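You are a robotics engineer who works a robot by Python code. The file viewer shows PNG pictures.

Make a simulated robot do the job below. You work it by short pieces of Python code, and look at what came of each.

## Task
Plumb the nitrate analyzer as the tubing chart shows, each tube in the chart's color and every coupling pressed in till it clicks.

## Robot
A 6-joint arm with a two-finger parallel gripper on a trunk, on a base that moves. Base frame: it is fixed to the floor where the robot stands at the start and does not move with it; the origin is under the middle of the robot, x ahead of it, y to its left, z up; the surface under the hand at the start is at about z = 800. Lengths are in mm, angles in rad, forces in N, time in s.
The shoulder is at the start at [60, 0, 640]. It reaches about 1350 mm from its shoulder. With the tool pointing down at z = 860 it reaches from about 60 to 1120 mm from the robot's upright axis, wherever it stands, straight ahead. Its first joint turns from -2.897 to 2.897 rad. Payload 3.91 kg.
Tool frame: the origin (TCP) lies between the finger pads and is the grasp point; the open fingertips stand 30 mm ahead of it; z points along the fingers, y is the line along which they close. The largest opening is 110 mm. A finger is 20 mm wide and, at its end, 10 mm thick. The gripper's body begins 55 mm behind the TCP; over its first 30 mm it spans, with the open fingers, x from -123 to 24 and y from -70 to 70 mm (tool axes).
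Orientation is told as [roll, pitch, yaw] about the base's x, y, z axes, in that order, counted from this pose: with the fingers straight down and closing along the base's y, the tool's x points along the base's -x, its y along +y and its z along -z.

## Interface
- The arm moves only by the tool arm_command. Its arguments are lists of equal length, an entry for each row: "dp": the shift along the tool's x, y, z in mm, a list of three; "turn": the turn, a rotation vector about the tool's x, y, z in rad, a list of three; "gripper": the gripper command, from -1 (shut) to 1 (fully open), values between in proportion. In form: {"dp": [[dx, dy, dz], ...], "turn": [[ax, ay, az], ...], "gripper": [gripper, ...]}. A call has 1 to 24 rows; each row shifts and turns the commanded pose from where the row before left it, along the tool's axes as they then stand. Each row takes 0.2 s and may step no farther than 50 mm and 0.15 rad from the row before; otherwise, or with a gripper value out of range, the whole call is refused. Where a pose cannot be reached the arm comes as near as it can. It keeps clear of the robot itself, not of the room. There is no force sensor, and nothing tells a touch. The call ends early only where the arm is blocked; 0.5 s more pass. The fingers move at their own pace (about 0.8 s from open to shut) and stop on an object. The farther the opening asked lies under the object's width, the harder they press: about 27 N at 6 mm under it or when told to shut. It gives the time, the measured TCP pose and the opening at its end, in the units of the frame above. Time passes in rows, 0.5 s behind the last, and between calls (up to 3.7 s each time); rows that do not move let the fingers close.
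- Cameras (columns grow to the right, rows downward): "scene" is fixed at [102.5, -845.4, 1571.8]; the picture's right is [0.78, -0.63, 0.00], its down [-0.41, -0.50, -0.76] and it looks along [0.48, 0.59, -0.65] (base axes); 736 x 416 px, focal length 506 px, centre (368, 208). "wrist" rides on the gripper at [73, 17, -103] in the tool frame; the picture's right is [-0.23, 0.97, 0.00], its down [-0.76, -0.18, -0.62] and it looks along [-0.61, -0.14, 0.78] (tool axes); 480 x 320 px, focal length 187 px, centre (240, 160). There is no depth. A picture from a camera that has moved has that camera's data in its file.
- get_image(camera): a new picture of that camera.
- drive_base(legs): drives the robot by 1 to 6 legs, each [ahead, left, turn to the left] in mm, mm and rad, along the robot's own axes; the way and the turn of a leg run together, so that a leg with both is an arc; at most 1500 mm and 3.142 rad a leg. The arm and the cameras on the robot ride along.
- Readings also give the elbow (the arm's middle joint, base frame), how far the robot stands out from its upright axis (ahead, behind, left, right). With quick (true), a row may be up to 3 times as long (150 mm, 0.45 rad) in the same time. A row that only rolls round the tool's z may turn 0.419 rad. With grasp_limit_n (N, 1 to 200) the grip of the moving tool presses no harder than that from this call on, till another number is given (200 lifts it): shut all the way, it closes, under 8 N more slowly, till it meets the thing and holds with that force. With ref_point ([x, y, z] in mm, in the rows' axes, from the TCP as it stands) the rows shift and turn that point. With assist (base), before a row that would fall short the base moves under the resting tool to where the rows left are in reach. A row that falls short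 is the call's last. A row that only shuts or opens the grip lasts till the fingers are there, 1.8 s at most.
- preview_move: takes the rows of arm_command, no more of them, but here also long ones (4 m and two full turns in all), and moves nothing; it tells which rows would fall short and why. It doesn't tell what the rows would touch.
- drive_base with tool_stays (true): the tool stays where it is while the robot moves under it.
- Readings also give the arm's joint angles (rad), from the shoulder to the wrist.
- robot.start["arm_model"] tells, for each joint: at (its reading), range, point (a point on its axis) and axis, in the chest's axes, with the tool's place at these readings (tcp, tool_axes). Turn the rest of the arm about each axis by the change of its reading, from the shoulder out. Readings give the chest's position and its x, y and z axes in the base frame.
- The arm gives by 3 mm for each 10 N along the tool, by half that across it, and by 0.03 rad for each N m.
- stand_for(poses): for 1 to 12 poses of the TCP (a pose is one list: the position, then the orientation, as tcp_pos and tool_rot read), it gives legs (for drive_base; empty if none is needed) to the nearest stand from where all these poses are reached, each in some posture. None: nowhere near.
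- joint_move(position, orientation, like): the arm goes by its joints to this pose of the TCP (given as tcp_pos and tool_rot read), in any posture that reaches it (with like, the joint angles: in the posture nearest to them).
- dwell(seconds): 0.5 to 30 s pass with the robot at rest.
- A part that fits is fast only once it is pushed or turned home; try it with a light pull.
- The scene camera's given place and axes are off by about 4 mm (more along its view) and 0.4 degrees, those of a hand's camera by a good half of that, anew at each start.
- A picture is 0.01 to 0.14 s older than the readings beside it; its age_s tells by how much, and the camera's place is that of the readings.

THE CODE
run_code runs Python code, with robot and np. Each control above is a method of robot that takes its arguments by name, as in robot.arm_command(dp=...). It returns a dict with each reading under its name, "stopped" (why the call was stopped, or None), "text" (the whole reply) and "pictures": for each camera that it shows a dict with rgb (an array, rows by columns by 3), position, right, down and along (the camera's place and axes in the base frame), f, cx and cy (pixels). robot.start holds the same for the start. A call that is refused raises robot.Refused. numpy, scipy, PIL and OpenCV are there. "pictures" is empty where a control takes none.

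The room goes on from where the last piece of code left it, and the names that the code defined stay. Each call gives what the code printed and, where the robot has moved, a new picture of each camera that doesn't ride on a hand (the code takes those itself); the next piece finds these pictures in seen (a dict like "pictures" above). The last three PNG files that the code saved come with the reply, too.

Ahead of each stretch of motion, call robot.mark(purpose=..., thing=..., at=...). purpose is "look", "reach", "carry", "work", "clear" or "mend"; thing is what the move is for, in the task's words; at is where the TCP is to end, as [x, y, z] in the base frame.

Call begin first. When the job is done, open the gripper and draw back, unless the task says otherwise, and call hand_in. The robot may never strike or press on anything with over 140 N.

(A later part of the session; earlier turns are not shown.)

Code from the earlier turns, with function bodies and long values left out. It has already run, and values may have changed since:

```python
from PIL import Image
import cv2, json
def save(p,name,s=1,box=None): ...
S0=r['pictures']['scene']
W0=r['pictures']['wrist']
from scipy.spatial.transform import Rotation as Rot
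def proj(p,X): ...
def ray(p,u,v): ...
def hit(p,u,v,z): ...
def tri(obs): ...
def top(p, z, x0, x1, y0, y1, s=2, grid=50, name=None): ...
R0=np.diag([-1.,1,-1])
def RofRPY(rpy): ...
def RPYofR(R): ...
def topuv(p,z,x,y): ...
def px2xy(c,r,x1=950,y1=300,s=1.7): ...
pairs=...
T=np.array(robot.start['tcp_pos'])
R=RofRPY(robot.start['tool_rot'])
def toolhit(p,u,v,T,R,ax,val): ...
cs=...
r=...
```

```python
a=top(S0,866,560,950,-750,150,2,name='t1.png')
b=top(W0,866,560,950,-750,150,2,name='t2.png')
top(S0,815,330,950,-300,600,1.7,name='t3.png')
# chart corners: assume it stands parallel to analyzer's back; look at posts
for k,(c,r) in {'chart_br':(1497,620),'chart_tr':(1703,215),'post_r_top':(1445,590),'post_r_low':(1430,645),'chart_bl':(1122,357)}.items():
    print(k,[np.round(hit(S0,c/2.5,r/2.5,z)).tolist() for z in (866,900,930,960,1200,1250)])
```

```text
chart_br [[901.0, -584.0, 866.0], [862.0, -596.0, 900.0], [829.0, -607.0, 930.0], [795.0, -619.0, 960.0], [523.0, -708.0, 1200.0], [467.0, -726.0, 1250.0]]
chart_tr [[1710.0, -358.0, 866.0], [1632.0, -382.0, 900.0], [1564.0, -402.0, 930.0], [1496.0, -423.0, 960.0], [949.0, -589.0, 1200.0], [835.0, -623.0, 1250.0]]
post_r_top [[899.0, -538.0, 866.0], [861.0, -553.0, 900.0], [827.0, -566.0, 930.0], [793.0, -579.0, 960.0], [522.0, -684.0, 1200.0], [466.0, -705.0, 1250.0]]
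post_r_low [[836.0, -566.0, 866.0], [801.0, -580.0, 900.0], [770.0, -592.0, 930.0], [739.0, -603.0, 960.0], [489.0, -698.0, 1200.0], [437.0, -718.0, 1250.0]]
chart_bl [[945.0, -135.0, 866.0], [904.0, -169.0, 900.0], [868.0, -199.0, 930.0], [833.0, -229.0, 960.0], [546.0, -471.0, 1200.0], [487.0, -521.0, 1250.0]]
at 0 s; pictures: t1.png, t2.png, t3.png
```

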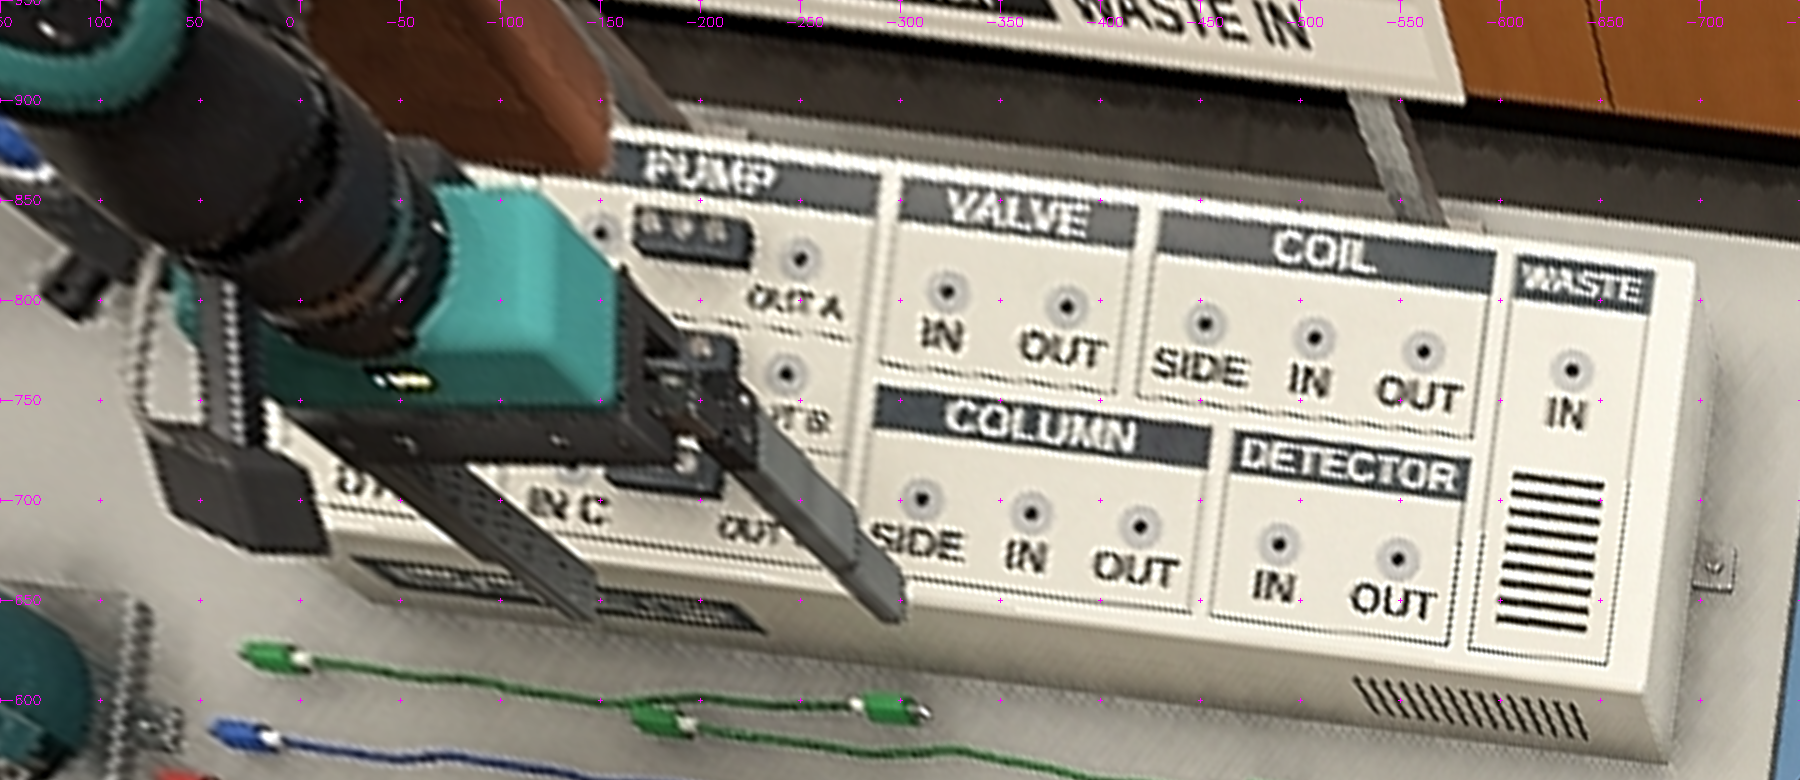

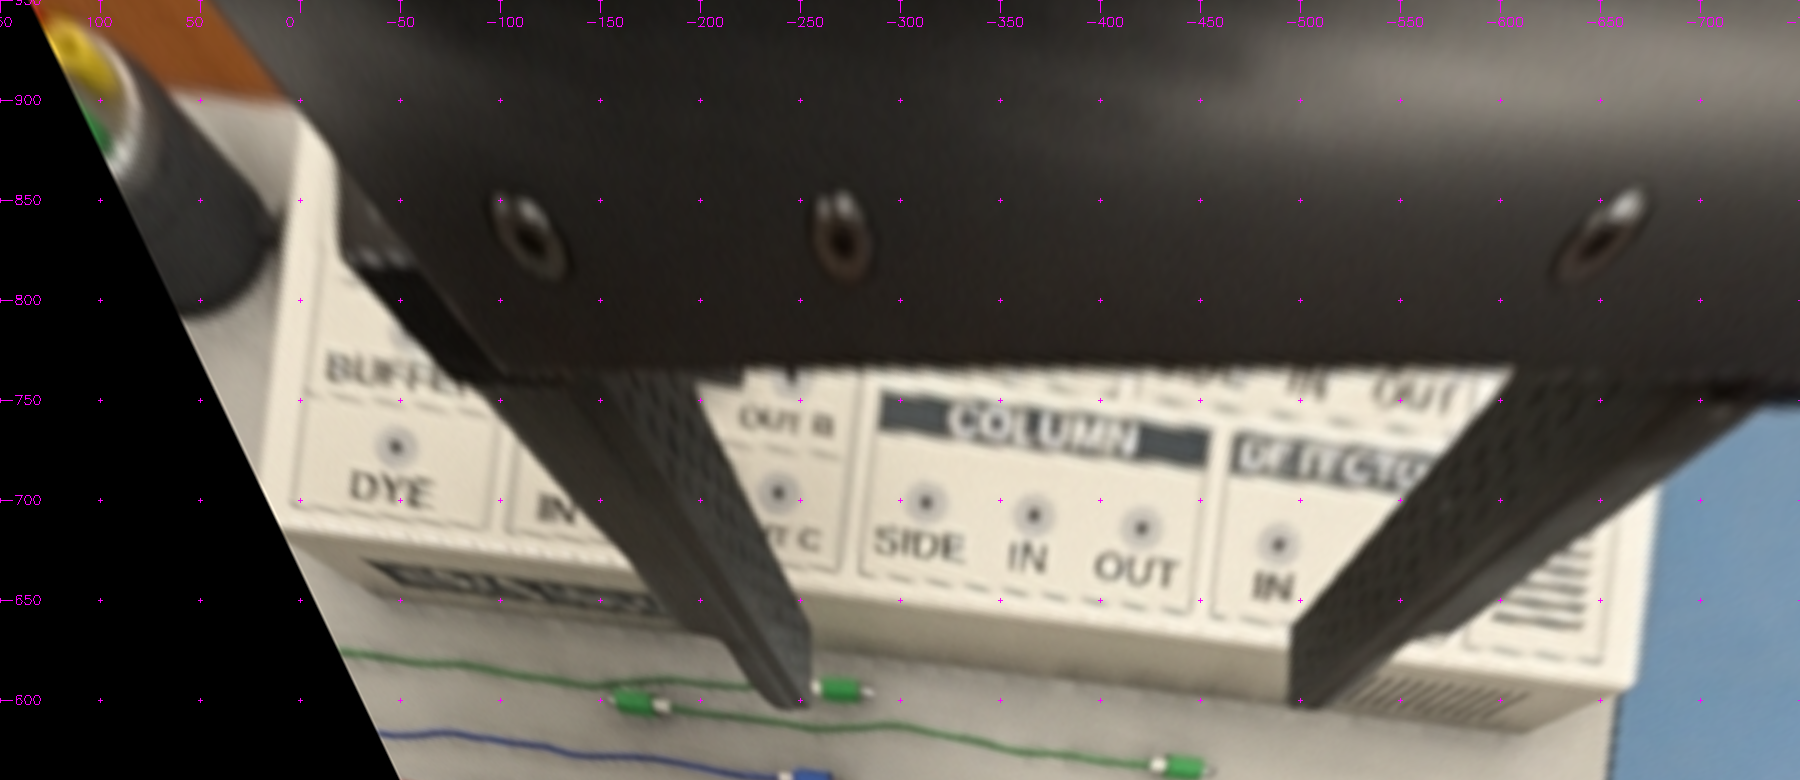

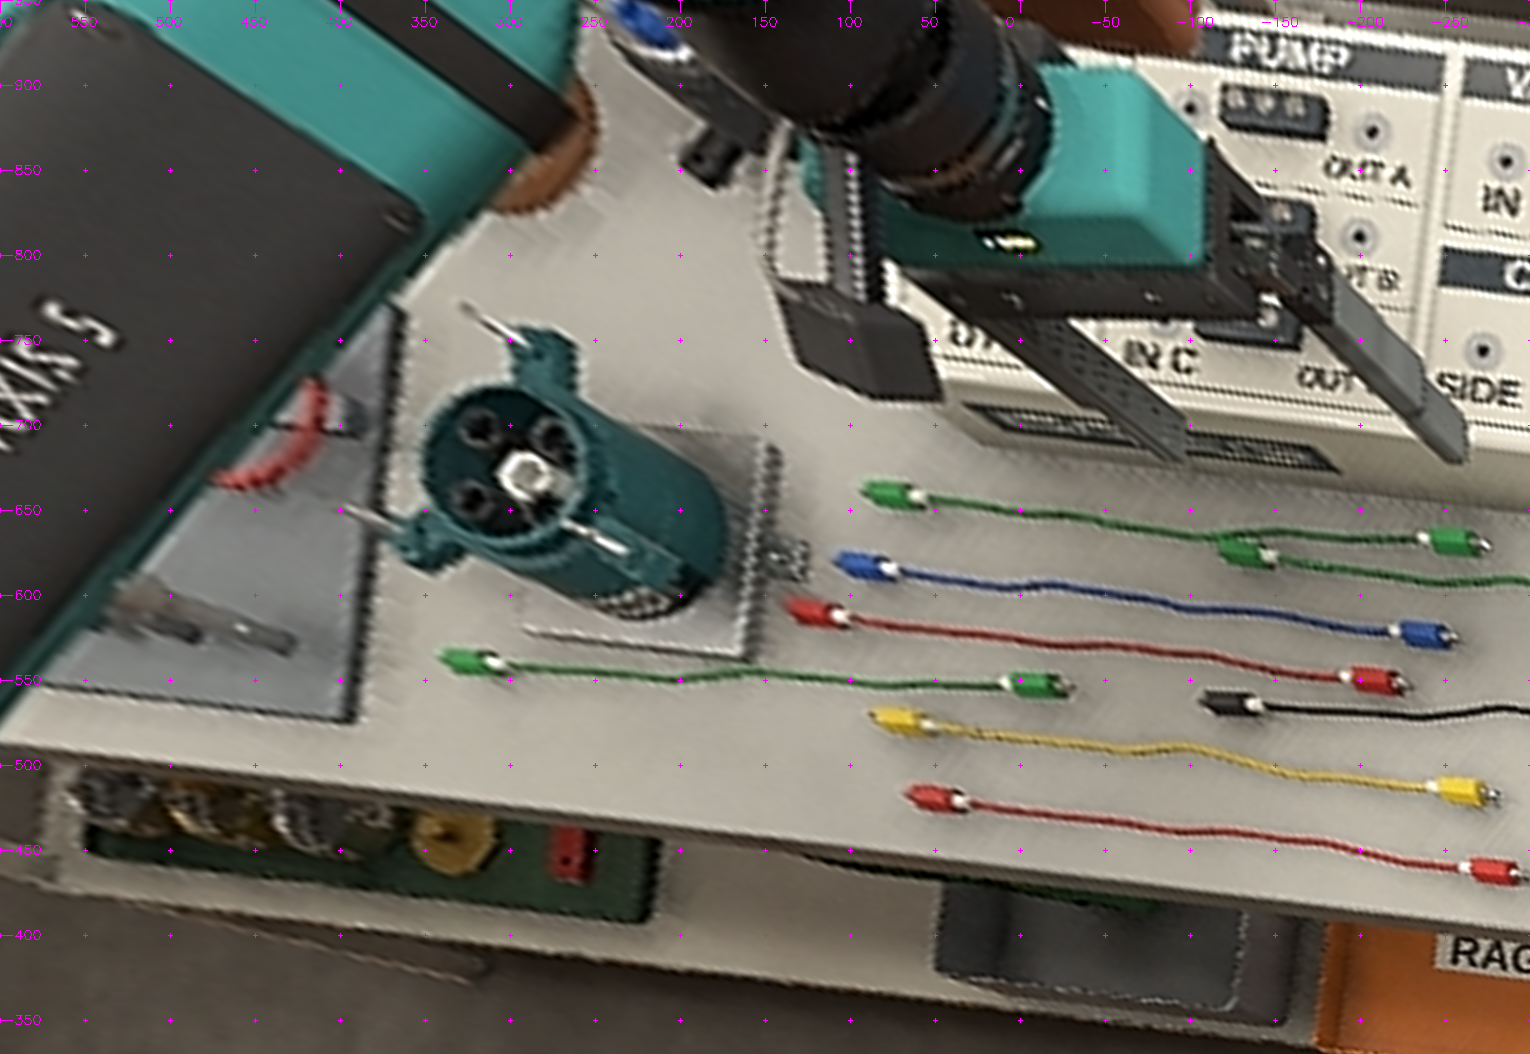

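```python
def boxedges(lo,hi):
    c=np.array([[x,y,z] for x in (lo[0],hi[0]) for y in (lo[1],hi[1]) for z in (lo[2],hi[2])],float)
    return [(c[i],c[j]) for i in range(8) for j in range(i+1,8) if bin(i^j).count('1')==1]
def overlay(p,segs,name,s,box,col=(255,0,255)):
    im=np.array(Image.fromarray(p['rgb']).crop(box).resize((int((box[2]-box[0])*s),int((box[3]-box[1])*s)),Image.BICUBIC))
    for a,b in segs:
        q=(proj(p,np.array([a,b]))-np.array(box[:2]))*s
        cv2.line(im,tuple(np.round(q[0]).astype(int)),tuple(np.round(q[1]).astype(int)),col,1,cv2.LINE_AA)
    if name: Image.fromarray(im).save(name)
    return im
E=boxedges((-10,55,-55),(10,65,30))+boxedges((-10,-65,-55),(10,-55,30))+boxedges((-24,-55,-85),(24,55,-55))
segs=[(T+R@a,T+R@b) for a,b in E]
overlay(W0,segs,'w.png',4,(50,80,450,290))
E2=E+boxedges((-123,-30,-110),(-80,30,-55))+boxedges((72,16,-104),(74,18,-102))
overlay(S0,[(T+R@a,T+R@b) for a,b in E2],'g.png',7,(310,70,470,245))
print(R.T@(W0['position']-T), R.T@W0['right'],R.T@W0['down'],R.T@W0['along'])
```

```text
[  74.22022587   17.03609337 -103.37518848] [-0.22692437  0.97392881  0.00099486] [-0.76175664 -0.17676862 -0.62329518] [-0.60682289 -0.14214088  0.78207067]
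at 0 s; pictures: w.png, g.png
```

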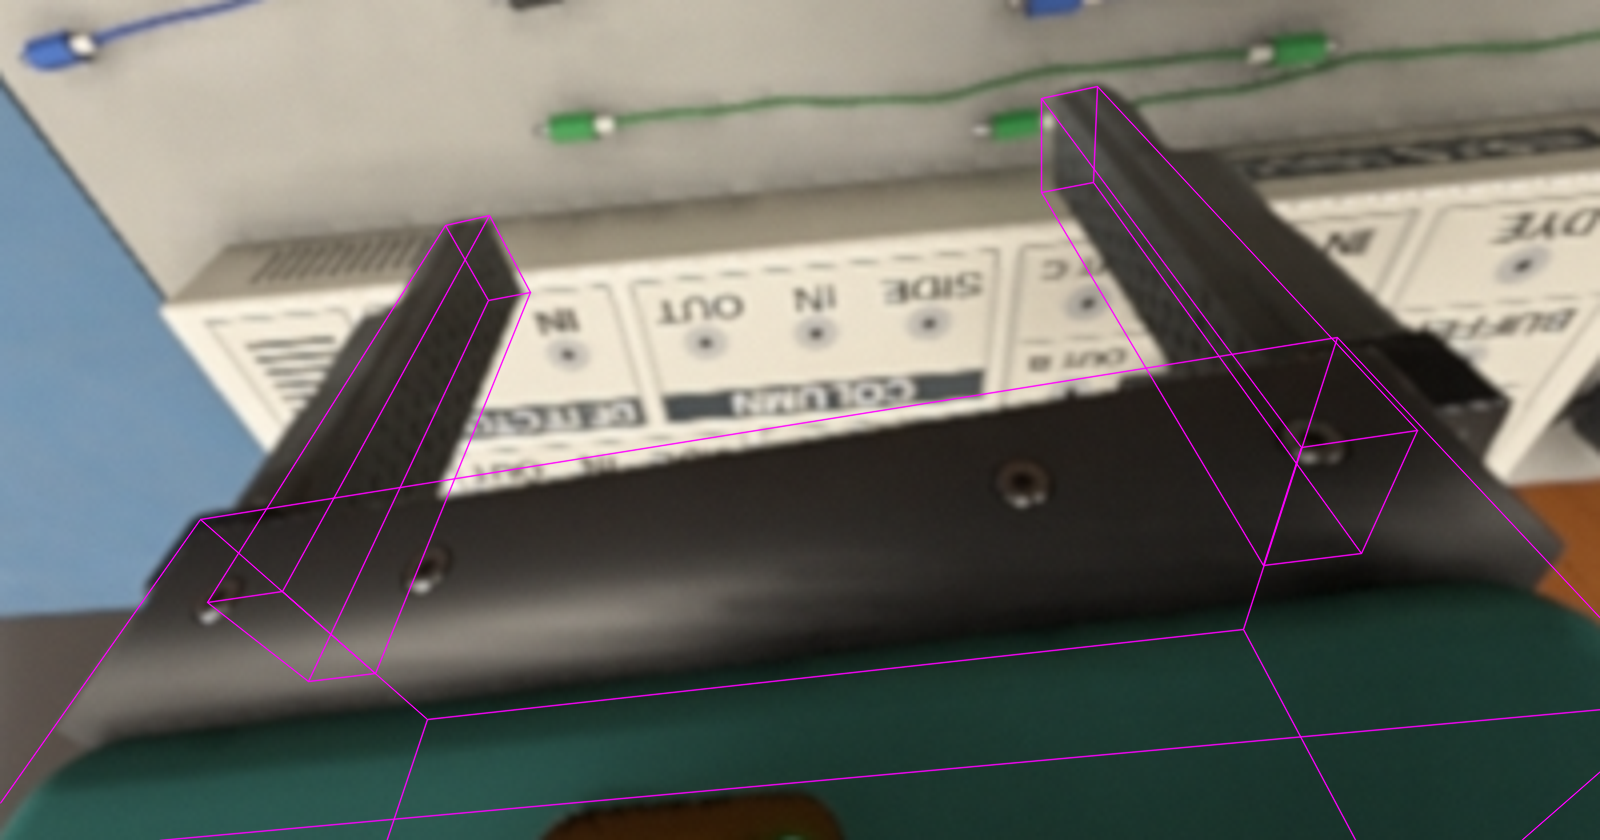

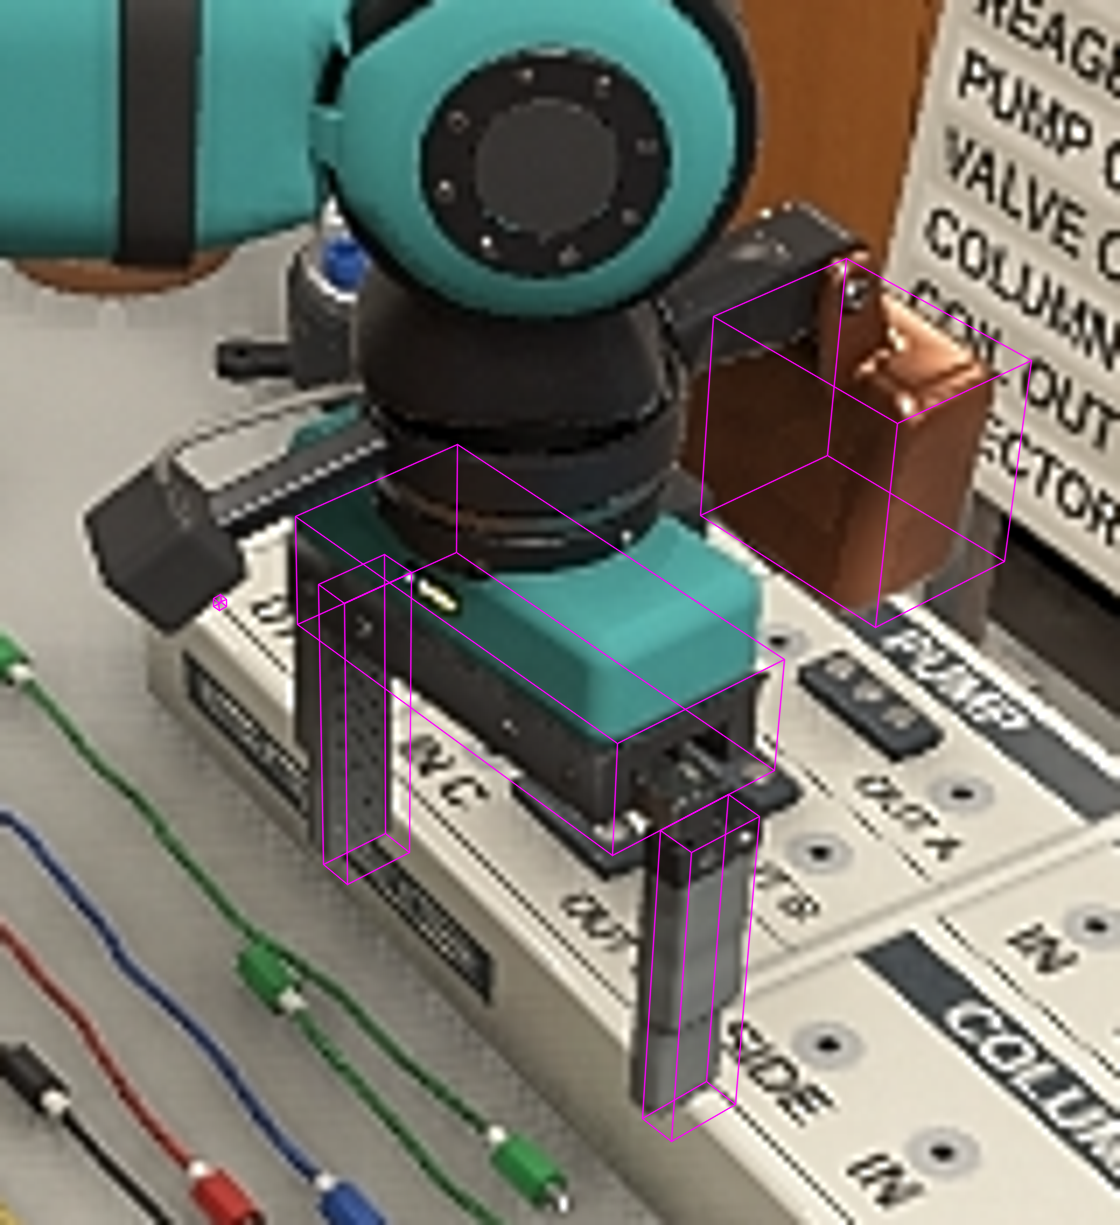

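```python
import time, pickle
from scipy.optimize import least_squares
from scipy.spatial.transform import Slerp
np.set_printoptions(suppress=True,precision=3,linewidth=160)
AM=robot.start['arm_model']; CP=np.array(robot.start['chest position']); CA=np.array(robot.start['chest axes']).T
JI=[0,1,3,4,5,6]; q0=np.array(AM['at']); RNG=np.array(AM['range'])
def fk(q):
    Rm=np.eye(3); t=np.zeros(3); pts=[]; axs=[]
    for i in JI:
        a=np.array(AM['axis'][i]); a=a/np.linalg.norm(a); p=np.array(AM['point'][i])
        pts.append(CP+CA@(Rm@p+t)); axs.append(CA@Rm@a)
        Ri=Rot.from_rotvec(a*(q[i]-q0[i])).as_matrix()
        t=t+Rm@(p-Ri@p); Rm=Rm@Ri
    return CP+CA@(Rm@np.array(AM['tcp'])+t), CA@Rm@np.array(AM['tool_axes']).T, np.array(pts), np.array(axs)
def ik(Tt,Rt,q):
    q=np.array(q,float)
    for it in range(60):
        p,Rm,pts,axs=fk(q)
        e=np.r_[(Tt-p)/300,Rot.from_matrix(Rt@Rm.T).as_rotvec()]
        if np.abs(e).max()<1e-4: break
        J=np.array([np.r_[np.cross(a,p-o)/300,a] for o,a in zip(pts,axs)]).T
        dq=np.linalg.solve(J.T@J+1e-4*np.eye(6),J.T@e); dq*=min(1,0.3/np.abs(dq).max())
        q[JI]+=dq
    return q
DOWN=np.array([0,0,-1.])
def hdir(deg): return np.array([np.cos(np.radians(deg)),np.sin(np.radians(deg)),0])
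def Rtilt(az,th):
    # tool x (camera side) has horizontal heading az; th>0: fingers point toward az (camera up); th<0: camera down
    a=hdir(az); t=np.radians(th); z=a*np.sin(t)+DOWN*np.cos(t); x=a*np.cos(t)-DOWN*np.sin(t)
    return np.stack([x,np.cross(z,x),z],1)
AO=np.array([686.,12,0]); AU=hdir(-96.8); AV=hdir(-6.8)
def uv2(u,v,z=866): return AO+u*AU+v*AV+np.array([0,0,z])
def touv(P): P=np.asarray(P,float); return np.stack([(P-AO)@AU,(P-AO)@AV],-1)
PUV={'CARRIER':(55,163),'BUFFER':(55,105),'DYE':(55,48),'INA':(145,165),'INB':(145,105),'INC':(145,48),'OUTA':(245,165),'OUTB':(245,106),'OUTC':(245,48),
'VIN':(320,157),'VOUT':(379,157),'CSIDE':(319,52),'CIN':(374,52),'COUT':(429,52),'KSIDE':(449,157),'KIN':(504,157),'KOUT':(559,157),'DIN':(498,51),'DOUT':(559,51),'WIN':(634,155)}
for name,P,az,th in [('pickL',[589,122,815],85,35),('pickR',[549,-212,815],-95,35),('pickRR',[499,-675,815],-90,35),('pickL2',[437,-350,815],105,35),('toppick',uv2(400,105,873),-97,35)]+[(k,uv2(*PUV[k],885),az,-55) for k in ('DYE','CARRIER','INA','OUTA','VIN','KSIDE','DOUT','WIN') for az in (113,173,233)]:
    Rt=Rtilt(az,th); Tt=np.array(P)-Rt@np.array([0,0,24.])
    q=q0.copy()
    for s in np.linspace(0,1,8)[1:]:
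        az_=180+s*(((az-180)+180)%360-180)
        q=ik(T+(Tt-T)*s,Rtilt(az_,th*s),q)
    print(name,az,q[JI].round(2),'LIM' if ((q<RNG[:,0]-1e-6)|(q>RNG[:,1]+1e-6)).any() else '')
```

```text
pickL 85 [ 0.02 -0.05  2.13  0.69  1.11  1.31] 
pickR -95 [ 0.16 -0.06  2.15 -0.69  1.11 -1.31] 
pickRR -90 [ 0.89  0.24  1.79 -0.59  0.7  -2.08] 
pickL2 105 [0.86 0.14 1.93 0.25 1.64 0.39] 
toppick -97 [ 0.37  0.29  1.61 -0.65  1.16 -1.57] 
DYE 113 [-0.21  0.09  1.96 -1.07  1.15  1.88] 
DYE 173 [ 0.05 -0.12  2.18 -0.44  0.13  0.48] 
DYE 233 [ 0.34  0.06  1.99  1.1   1.07 -1.83] 
CARRIER 113 [-0.15  0.26  1.73 -1.06  1.14  1.8 ] 
CARRIER 173 [ 0.07  0.07  1.98 -0.34  0.14  0.36] 
CARRIER 233 [ 0.31  0.24  1.77  1.09  1.06 -1.77] 
INA 113 [-0.03  0.24  1.77 -1.09  1.03  1.75] 
INA 173 [ 0.22  0.08  1.97  0.52  0.16 -0.57] 
INA 233 [ 0.43  0.28  1.71  1.06  1.17 -1.81] 
OUTA 113 [ 0.11  0.22  1.79 -1.12  0.92  1.69] 
OUTA 173 [ 0.38  0.11  1.93  0.94  0.26 -1.08] 
OUTA 233 [ 0.55  0.34  1.63  1.02  1.28 -1.85] 
VIN 113 [ 0.22  0.22  1.79 -1.13  0.83  1.63] 
VIN 173 [ 0.5   0.13  1.9   1.05  0.35 -1.25] 
VIN 233 [ 0.64  0.38  1.56  0.99  1.36 -1.88] 
KSIDE 113 [ 0.4   0.26  1.74 -1.12  0.68  1.51] 
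KSIDE 173 [ 0.67  0.22  1.79  1.09  0.5  -1.37] 
KSIDE 233 [ 0.77  0.5   1.37  0.95  1.5  -1.89] 
DOUT 113 [ 0.61  0.17  1.86 -1.12  0.5   1.41] 
DOUT 173 [ 0.89  0.2   1.82  1.14  0.68 -1.54] 
DOUT 233 [ 0.95  0.5   1.38  0.9   1.63 -2.  ] 
WIN 113 [ 0.63  0.37  1.58 -0.99  0.52  1.25] 
WIN 173 [ 0.87  0.4   1.53  1.04  0.7  -1.41] 
WIN 233 [ 0.93  0.74  0.96  0.92  1.72 -1.84]
at 0 s; pictures: none, as the robot has not moved
```

```python
from scipy.interpolate import PchipInterpolator, CubicSpline
class St: pass
st=St(); st.T=np.array(robot.start['tcp_pos'],float); st.az=180.; st.th=0.; st.R=Rtilt(180,0); st.w=110.; st.q=q0.copy(); st.r=robot.start
LOG=[]; PICS=[]
GZ=np.array([0,0,24.])   # reference point near the finger tips
def g_of(w): return float(np.clip(w/55.-1,-1,1))
def plan(wps,v=42,wr=0.13,acc=3.0,nmin=2):
    """wps: list of (TCP, R, width). Smooth path through them from the commanded pose. returns list of (T,R,w)"""
    pts=[(st.T,st.R,st.w)]+list(wps)
    G=np.array([p[0]+p[1]@GZ for p in pts])
    # orientation as continuous quaternions
    Q=[Rot.from_matrix(p[1]).as_quat() for p in pts]
    for i in range(1,len(Q)):
        if Q[i]@Q[i-1]<0: Q[i]=-Q[i]
    Q=np.array(Q)
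    d=[max(np.linalg.norm(G[i+1]-G[i])/v, 2*np.arccos(min(1,abs(Q[i]@Q[i+1])))/wr,1e-3) for i in range(len(G)-1)]
    s=np.r_[0,np.cumsum(d)]
    if len(pts)>2: fG=PchipInterpolator(s,G); fQ=PchipInterpolator(s,Q)
    else:
        fG=lambda x:G[0]+np.outer(x/s[-1],G[1]-G[0]); fQ=lambda x:Slerp(s,Rot.from_quat(Q))(np.clip(x,0,s[-1])).as_quat()
    ss=np.linspace(0,s[-1],600); GG=fG(ss); RR=Rot.from_quat(fQ(ss)); TT=GG-RR.apply(GZ)
    dl=np.maximum(np.linalg.norm(np.diff(TT,axis=0),axis=1)/v,(RR[:-1].inv()*RR[1:]).magnitude()/wr)+1e-9
    L=np.r_[0,np.cumsum(dl)]
    n=max(nmin,int(np.ceil(L[-1]+min(acc,2*np.sqrt(L[-1]*acc)-L[-1] if L[-1]<acc else acc)-0.8)))
    k=np.arange(n)+.5; prof=np.minimum(1,np.minimum(k+.3,n-k+.3)/acc); prof=prof/prof.sum()*L[-1]
    while prof.max()>1.1:
        n+=1; k=np.arange(n)+.5; prof=np.minimum(1,np.minimum(k+.3,n-k+.3)/acc); prof=prof/prof.sum()*L[-1]
    sk=np.interp(np.cumsum(prof),L,ss); sk[-1]=s[-1]
    Rk=Rot.from_quat(fQ(sk)); Tk=fG(sk)-Rk.apply(GZ); W=[p[2] for p in pts]
    wk=[W[min(len(W)-1,int(np.searchsorted(s,x-1e-9)))] for x in sk]
    return [(Tk[i],Rk[i].as_matrix(),wk[i]) for i in range(n)]
def rows_of(path,T0=None,R0_=None):
    Tp=st.T if T0 is None else T0; Rp=st.R if R0_ is None else R0_; dp=[];tu=[];g=[]
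    for Tk,Rk,wk in path:
        dp.append((Rp.T@(Tk-Tp)).tolist()); tu.append(Rot.from_matrix(Rp.T@Rk).as_rotvec().tolist()); g.append(g_of(wk)); Tp,Rp=Tk,Rk
    return dp,tu,g
def meas(r=None):
    r=r or st.r; return np.array(r['tcp_pos'],float),RofRPY(r['tool_rot'])
def run(path,verbose=True,**kw):
    nc=int(np.ceil(len(path)/24)); parts=np.array_split(np.arange(len(path)),nc)
    for idx in parts:
        seg=[path[i] for i in idx]; dp,tu,g=rows_of(seg)
        r=robot.arm_command(dp=dp,turn=tu,gripper=g,**kw)
        st.T,st.R,st.w=np.array(seg[-1][0]),np.array(seg[-1][1]),seg[-1][2]; st.r=r; st.q=np.array(r['joint angles'])
        Tm,Rm=meas(r); LOG.append((st.T.copy(),st.R.copy(),Tm,Rm,r['width'],r['time_s'],st.q.copy()))
        if verbose or r['stopped']: print('t',r['time_s'],'rows',len(seg),'tcp',Tm,'err',(Tm-st.T).round(1),'rot err',Rot.from_matrix(Rm@st.R.T).as_rotvec().round(4),'w',r['width'],r['stopped'] or '')
        if r['stopped']: print(r['text']); raise RuntimeError('stopped')
    return r
def checkik(path):
    q=st.q.copy(); mx=0; bad=False; j5=9
    for Tk,Rk,w in path:
        qn=ik(Tk,Rk,q); mx=max(mx,np.abs(qn-q).max()); q=qn; j5=min(j5,q[5])
        bad|=bool(((q<RNG[:,0]-1e-6)|(q>RNG[:,1]+1e-6)).any())
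    print('rows',len(path),'max joint step %.2f'%mx,'min j5 %.2f'%j5,'LIMIT' if bad else 'ok',q[JI].round(2))
def pose(Gp,az,th,w,g=GZ):
    Rt=Rtilt(az,th); return (np.array(Gp,float)-Rt@g,Rt,w)
def snap(tag='',cam='wrist',n=1):
    ps=[robot.get_image(camera=cam)['pictures'][cam] for _ in range(n)]
    p=dict(ps[0]); p['rgb']=np.mean([x['rgb'].astype(float) for x in ps],0).round().astype(np.uint8)
    p['T'],p['R']=meas(); p['Tc'],p['Rc']=st.T.copy(),st.R.copy(); p['tag']=tag; p['cam']=cam; p['w']=st.r['width']; PICS.append(p); return p
W0=snap('start',n=4); S0=snap('start','scene',n=4)
CT=R.T@(W0['position']-T); CR=R.T@np.stack([W0['right'],W0['down'],W0['along']],1)
def simcam(Tt,Rt):
    M=Rt@CR; return dict(position=Tt+Rt@CT,right=M[:,0],down=M[:,1],along=M[:,2],f=W0['f'],cx=240.,cy=160.)
def visible(p,X):
    u,v=proj(p,X); return (8<u<472) and 6<v<(208-(u-100)*0.142-8) and (np.asarray(X)-p['position'])@p['along']>0
for Gp,az,th in [([560,-230,1000],120,20),([570,-230,1000],105,25),([570,-200,1000],105,20),([570,-170,1000],110,15),([570,-250,1010],130,15)]:
    Tt,Rt,_=pose(Gp,az,th,30); c=simcam(Tt,Rt)
    print(Gp,az,th,[(k,proj(c,uv2(*x)).round().tolist()) for k,x in PUV.items() if visible(c,uv2(*x))])
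```

```text
[560, -230, 1000] 120 20 [('DYE', [433.0, 11.0]), ('INA', [456.0, 124.0]), ('INB', [419.0, 105.0]), ('INC', [382.0, 86.0]), ('OUTC', [338.0, 152.0])]
[570, -230, 1000] 105 25 [('INA', [461.0, 74.0]), ('INB', [412.0, 66.0]), ('INC', [367.0, 59.0]), ('OUTA', [427.0, 151.0]), ('OUTB', [384.0, 143.0]), ('OUTC', [343.0, 135.0])]
[570, -200, 1000] 105 20 [('INA', [453.0, 90.0]), ('INB', [406.0, 82.0]), ('INC', [362.0, 74.0]), ('OUTB', [376.0, 154.0]), ('OUTC', [337.0, 147.0])]
[570, -170, 1000] 110 15 [('BUFFER', [438.0, 35.0]), ('DYE', [393.0, 22.0]), ('INA', [434.0, 121.0]), ('INB', [394.0, 110.0]), ('INC', [355.0, 99.0]), ('OUTC', [324.0, 163.0])]
[570, -250, 1010] 130 15 [('BUFFER', [472.0, 47.0]), ('DYE', [443.0, 17.0]), ('INA', [434.0, 132.0]), ('INB', [407.0, 108.0]), ('INC', [380.0, 84.0]), ('OUTB', [353.0, 161.0]), ('OUTC', [326.0, 141.0])]
at 0 s; pictures: none, as the robot has not moved
```

```python
robot.mark(purpose='reach',thing='red tube, first coupling (REAGENTS DYE)',at=[587,105,838])
p=plan([pose([570,-140,995],112,18,30)]); checkik(p); run(p)
WA=snap('A',n=4); SA=snap('A','scene',n=4)
save(WA,'w.png',3.5); save(SA,'s.png',2.5)
for c in (W0,WA):
    print(c['R'].T@(c['position']-c['T']), Rot.from_matrix(c['R'].T@np.stack([c['right'],c['down'],c['along']],1)@CR.T).as_rotvec())
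print(st.r['text'])
```

```text
rows 12 max joint step 0.15 min j5 1.52 ok [ 0.37 -0.03  1.73  0.23  1.66  0.82]
t 3.5 rows 12 tcp [ 570.5 -145.3 1017.5] err [-2.3  1.6 -0.3] rot err [0.002 0.004 0.001] w 29.8 
[  74.22    17.036 -103.375] [ 0. -0.  0.]
[  73.498   17.862 -103.708] [0. 0. 0.]
time_s: 3.5
tcp_pos: [570.5, -145.3, 1017.5]
tool_rot: [-0.003, 0.317, -1.187]
width: 29.8
joint angles: [0.363, -0.044, 0.0, 1.735, 0.23, 1.667, 0.82]
elbow: [79.9, -5.3, 1233.4]
joints allow a turn about the tool's z of: [2.094, -3.84]
robot x, y, heading: [-2.4, 1.4, -0.0]
stands out: [663.0, 305.0, 305.0, 305.0]
chest position: [61.7, -0.2, 639.0]
chest axes: [[1.0, 0.0, -0.0026], [0.0, 1.0, 0.0006], [0.0026, -0.0006, 1.0]]
at 3 s; pictures: scene, w.png, s.png
```

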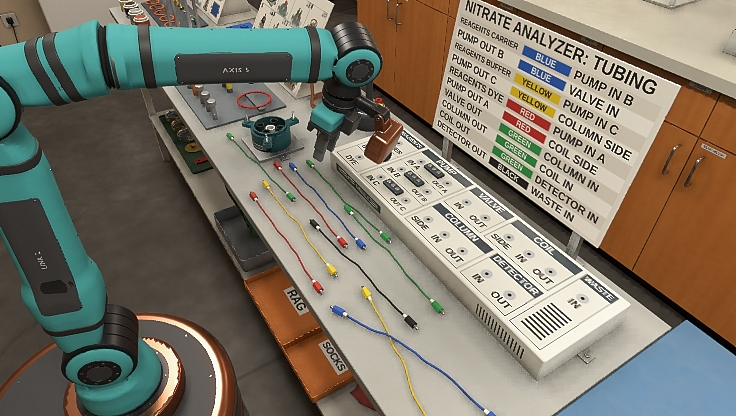

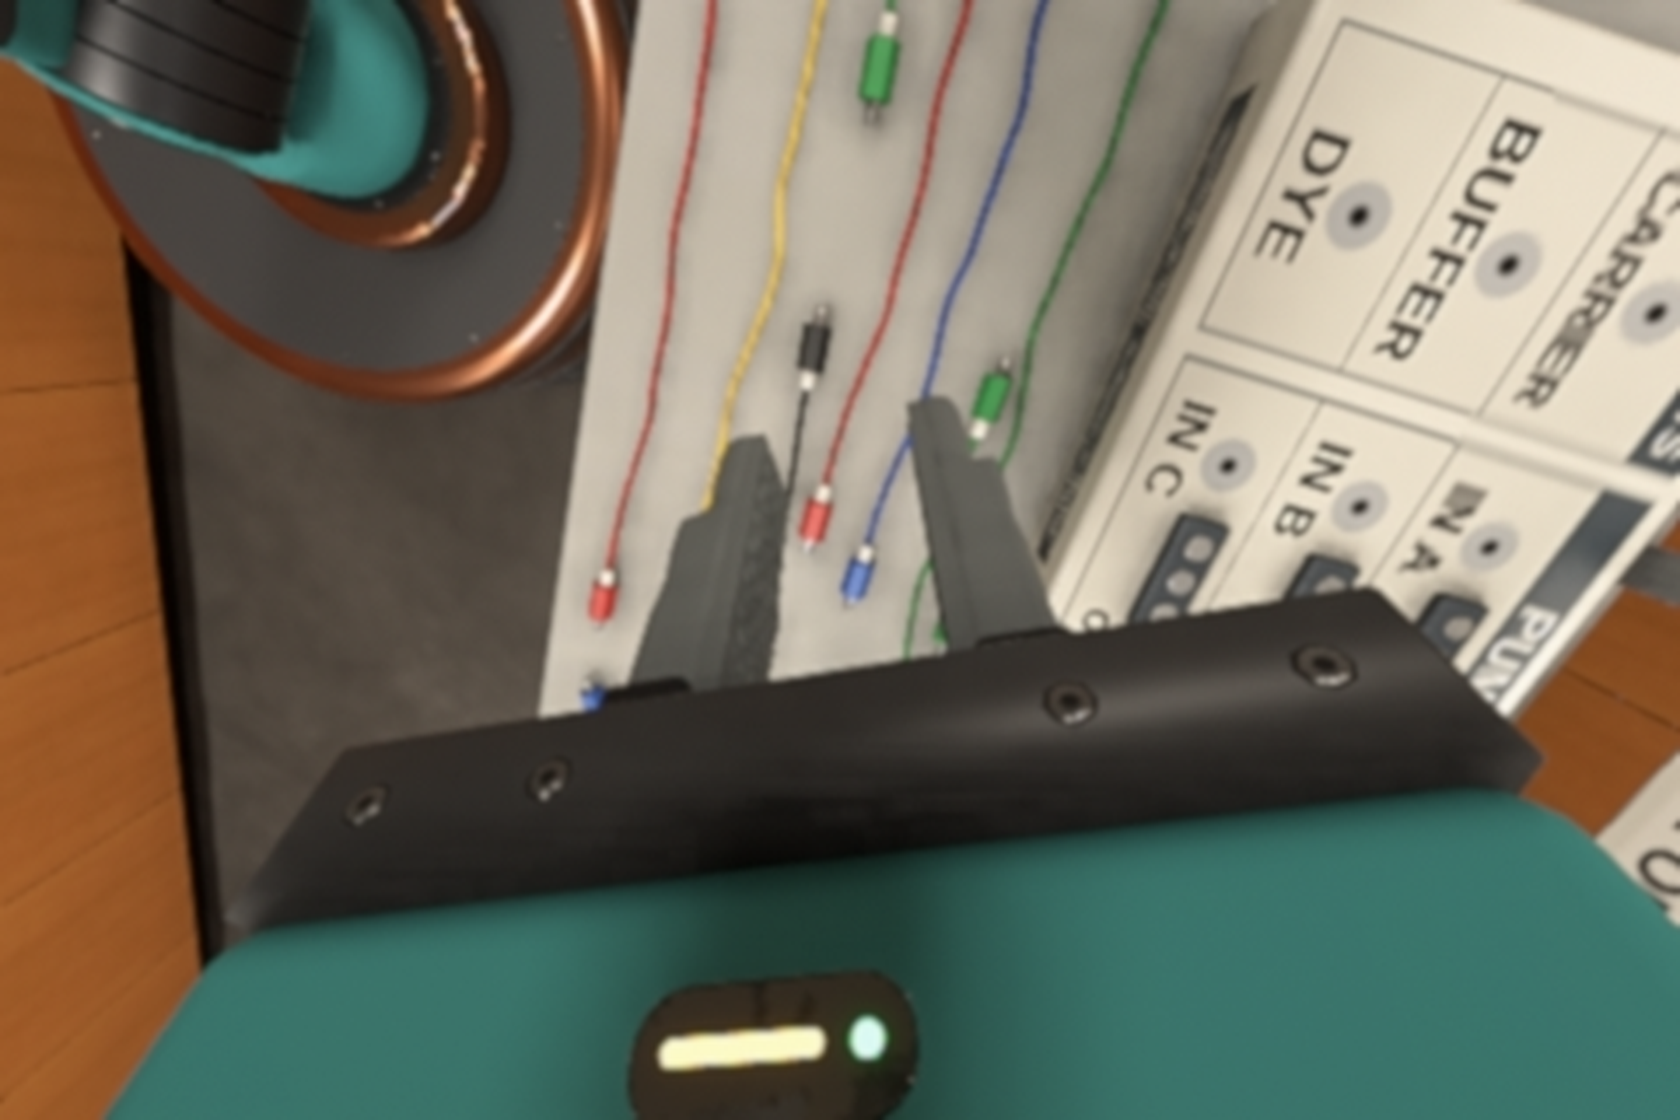

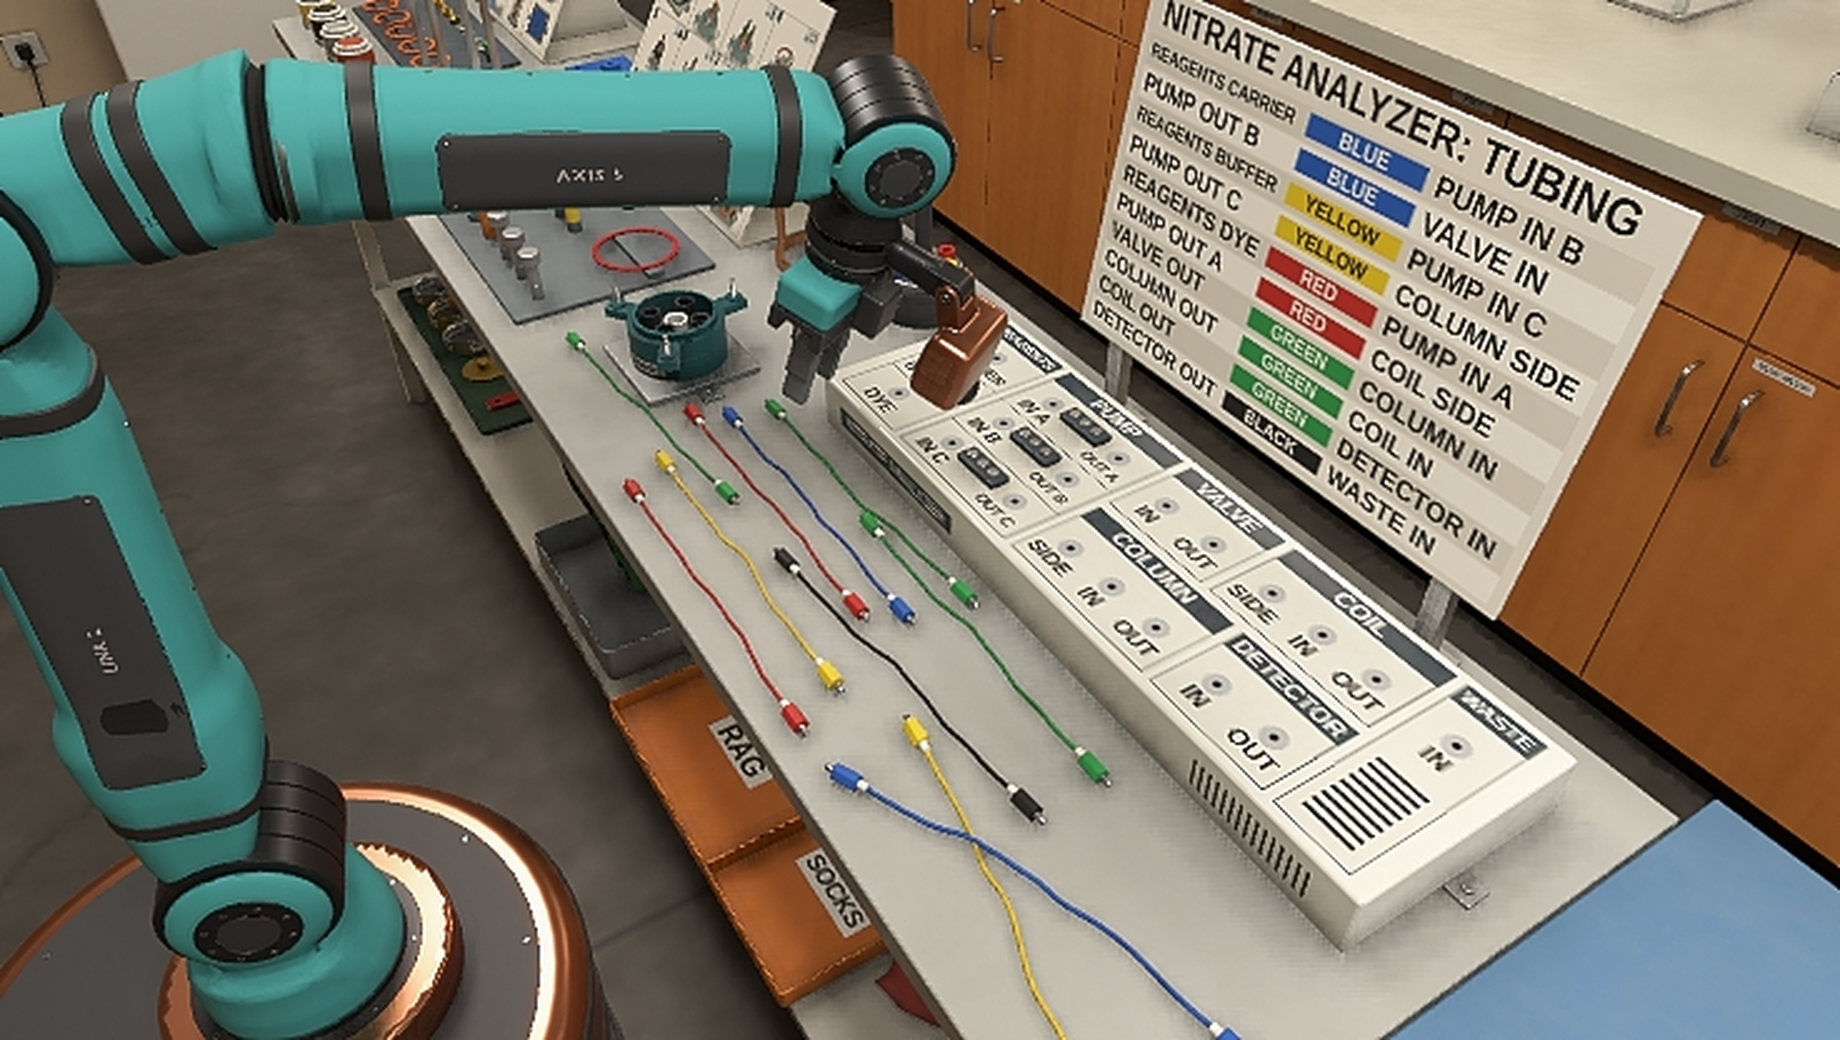

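```python
from scipy.ndimage import map_coordinates, gaussian_filter
from scipy.special import erf
def gray(p): return p['rgb'].astype(float).mean(2)
def fitport(p,X,search=6,rmax=12.5,mask=None):
    """fit dot+ring model around world point X; returns pixel centre, rms, contrast"""
    g=gray(p); X=np.array(X,float); c=proj(p,X)
    J=np.stack([proj(p,X+[1,0,0])-c,proj(p,X+[0,1,0])-c],1); Ji=np.linalg.inv(J)
    if not(4<c[0]<g.shape[1]-4 and 4<c[1]<g.shape[0]-4): return None
    # coarse: darkest blob
    gs=gaussian_filter(g,0.8)-gaussian_filter(g,3.0)
    U,V=np.meshgrid(np.arange(g.shape[1])+.5,np.arange(g.shape[0])+.5)
    def rr(c): 
        d=np.stack([U-c[0],V-c[1]],-1)@Ji.T; return np.hypot(d[...,0],d[...,1])
    m=rr(c)<search
    if not m.any(): return None
    i=np.argmin(np.where(m,gs,1e9)); c=np.array([U.flat[i],V.flat[i]])
    X=hit(p,c[0],c[1],X[2]); 
    m=rr(c)<rmax; ys,xs=np.where(m); x0,x1,y0,y1=max(xs.min()-5,0),xs.max()+6,max(ys.min()-5,0),ys.max()+6
    sub=g[y0:y1,x0:x1]; mm=m[y0:y1,x0:x1]; k=3
    UU,VV=np.meshgrid(x0+(np.arange(sub.shape[1]*k)+.5)/k,y0+(np.arange(sub.shape[0]*k)+.5)/k)
    D=p['along']+((UU-p['cx'])/p['f'])[...,None]*p['right']+((VV-p['cy'])/p['f'])[...,None]*p['down']
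    Pw=p['position']+D*((X[2]-p['position'][2])/D[...,2])[...,None]
    e=0.5/np.linalg.svd(J)[1].min()/k*1.5
    def basis(x):
        r=np.hypot(Pw[...,0]-x[0],Pw[...,1]-x[1]); out=[]
        for rad in (x[2],x[3]):
            b=gaussian_filter(0.5*(1-erf((r-rad)/e)),abs(x[4])*k); out.append(b.reshape(sub.shape[0],k,sub.shape[1],k).mean((1,3))[mm])
        return np.stack([np.ones(mm.sum())]+out,1)
    def res(x,full=False):
        B=basis(x); co=np.linalg.lstsq(B,sub[mm],rcond=None)[0]; r_=B@co-sub[mm]
        if full: return r_,co
        return np.r_[r_,(x[2]-2.8)*8,(x[3]-9.5)*8,(x[4]-.8)*10]
    s=least_squares(res,[X[0],X[1],2.8,9.5,0.8],diff_step=None,loss='soft_l1',f_scale=8,x_scale=[1,1,1,1,.3],max_nfev=30)
    r_,co=res(s.x,True)
    return proj(p,[s.x[0],s.x[1],X[2]]),np.sqrt((r_**2).mean()),co,s.x
PORT={k:uv2(*v) for k,v in PUV.items()}
OBS=[]  # (pic, name, uv, weight)
for nm,p in (('W0',W0),('WA',WA),('SA',SA)):
    for k,X in PORT.items():
        if p['cam']=='wrist' and not visible(p,X): continue
        f=fitport(p,X,search=9)
        if f is None: continue
        ok=f[1]<12 and f[2][2]<-15 and f[2][1]<-50 and f[2][0]>150
        print(nm,k,f[0].round(2),round(f[1],1),f[2].round(),f[3].round(2),ok)
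        if ok: OBS.append((p,k,f[0],1.))
```

```text
W0 DYE [430.74 146.38] 2.2 [206. -98. -29.] [726.26 -48.22   3.22  10.44   0.68] True
W0 INC [369.06 158.19] 14.8 [ 1.890e+02  6.289e+10 -1.460e+02] [ 729.69 -152.01    5.22   32.33   -1.02] False
W0 OUTC [322.1  155.72] 2.7 [187. -91. -26.] [ 703.13 -239.21    3.12   10.21    0.69] True
W0 CSIDE [282.42 160.89] 2.4 [ 206. -104.  -26.] [ 698.56 -313.      3.05    9.93    0.71] True
W0 CIN [254.1 163.4] 1.1 [ 215. -122.  -29.] [ 692.23 -367.1     2.97   10.35    0.74] True
W0 COUT [226.47 165.74] 1.2 [ 216. -113.  -27.] [ 685.67 -420.9     2.99   10.26    0.72] True
W0 DIN [192.08 168.69] 1.3 [ 218. -107.  -28.] [ 677.41 -489.41    3.1    10.3     0.71] True
W0 DOUT [157.94 170.66] 7.9 [ 209.   11. -166.] [ 666.65 -557.87    2.8    27.16    0.6 ] False
WA CARRIER [473.09  89.56] 2.9 [ 219. -150.  -29.] [843.35 -59.26   3.05  10.88   0.9 ] True
WA BUFFER [430.95  75.8 ] 2.3 [ 222. -154.  -34.] [786.36 -52.59   3.03  10.91   0.93] True
WA DYE [388.13  61.79] 3.2 [ 214. -151.  -37.] [729.36 -45.89   2.98  11.08   0.95] True
WA INB [388.47 144.96] 3.1 [ 221. -143.  -34.] [ 775.54 -145.88    2.97   11.04    0.83] True
WA INC [350.79 133.14] 3.9 [ 207. -142.  -29.] [ 718.46 -139.07    2.83   10.84    0.79] True
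SA CARRIER [398.67 143.39] 31.5 [ 158. -165.   16.] [844.45 -56.61   3.09   9.55   0.08] False
SA BUFFER [379.71 153.42] 6.7 [  44. -515.   92.] [778.36 -60.58   2.83   9.57   1.76] False
SA DYE [359.51 157.24] 8.9 [ 251. -175.  -76.] [729.59 -42.06   3.12  12.36   0.08] True
SA INA [421.19 161.72] 8.7 [ 220. -193.  -40.] [ 833.11 -150.62    2.96   11.33    0.08] True
SA INB [401.4  169.36] 10.5 [ 237. -188.  -56.] [ 775.24 -143.71    3.05   11.83    0.08] True
SA INC [380.83 177.2 ] 9.5 [ 209. -180.  -36.] [ 717.71 -136.53    3.05   11.23    0.08] True
SA OUTA [447.26 183.38] 11.0 [ 233. -191.  -52.] [ 820.1  -249.99    2.87   11.97    0.08] True
SA OUTB [427.05 191.81] 11.1 [ 218. -185.  -38.] [ 762.77 -243.07    3.11   11.52    0.08] True
SA OUTC [405.85 200.57] 10.0 [ 223. -176.  -43.] [ 705.32 -235.87    2.94   11.51    0.08] True
SA VIN [466.57 202.3 ] 9.4 [ 232. -186.  -44.] [ 803.95 -323.76    3.02   11.49    0.08] True
SA VOUT [485.31 217.84] 8.6 [ 225. -196.  -37.] [ 796.4  -383.44    2.99   11.41    0.08] True
SA CSIDE [428.24 219.26] 8.7 [ 223. -194.  -36.] [ 700.21 -310.94    3.01   11.35    0.08] True
SA CIN [444.69 234.66] 8.0 [ 230. -189.  -38.] [ 693.17 -365.62    3.08   11.4     0.08] True
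SA COUT [462.37 251.06] 8.0 [ 231. -193.  -38.] [ 686.44 -420.14    3.03   11.43    0.08] True
SA KSIDE [508.9  237.33] 9.6 [ 229. -186.  -39.] [ 787.83 -452.69    3.14   11.26    0.08] True
SA KIN [528.98 254.  ] 8.5 [ 228. -190.  -34.] [ 780.88 -507.32    3.14   11.14    0.08] True
SA KOUT [550.53 271.85] 7.6 [ 232. -189.  -34.] [ 774.04 -561.79    3.08   11.12    0.08] True
SA DIN [486.73 273.76] 8.2 [ 227. -187.  -34.] [ 677.69 -489.56    3.1    11.15    0.08] True
SA DOUT [509.56 294.99] 8.0 [ 229. -186.  -35.] [ 670.25 -549.03    3.13   11.24    0.08] True
SA WIN [582.68 298.46] 8.1 [ 238. -203.  -33.] [ 764.76 -636.12    3.12   11.17    0.08] True
at 3 s; pictures: none, as the robot has not moved
```

```python
OBS=[o for o in OBS if not(o[0] is SA and o[1]=='DYE')]
p=plan([pose([592,108,880],83,35,28)]); checkik(p); run(p)
WB=snap('B',n=4); SB=snap('B','scene',n=4)
save(WB,'w.png',3.5); save(SB,'s.png',4,(200,0,520,260))
print(WB['R'].T@(WB['position']-WB['T']))
```

```text
rows 9 max joint step 0.09 min j5 1.21 ok [ 0.04 -0.09  2.05  0.66  1.21  1.4 ]
t 5.7 rows 9 tcp [588.5  96.9 901.3] err [-1.8  2.6  1.6] rot err [-0.002 -0.001 -0.002] w 27.8 
[  72.559   18.238 -103.969]
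at 6 s; pictures: scene, w.png, s.png
```

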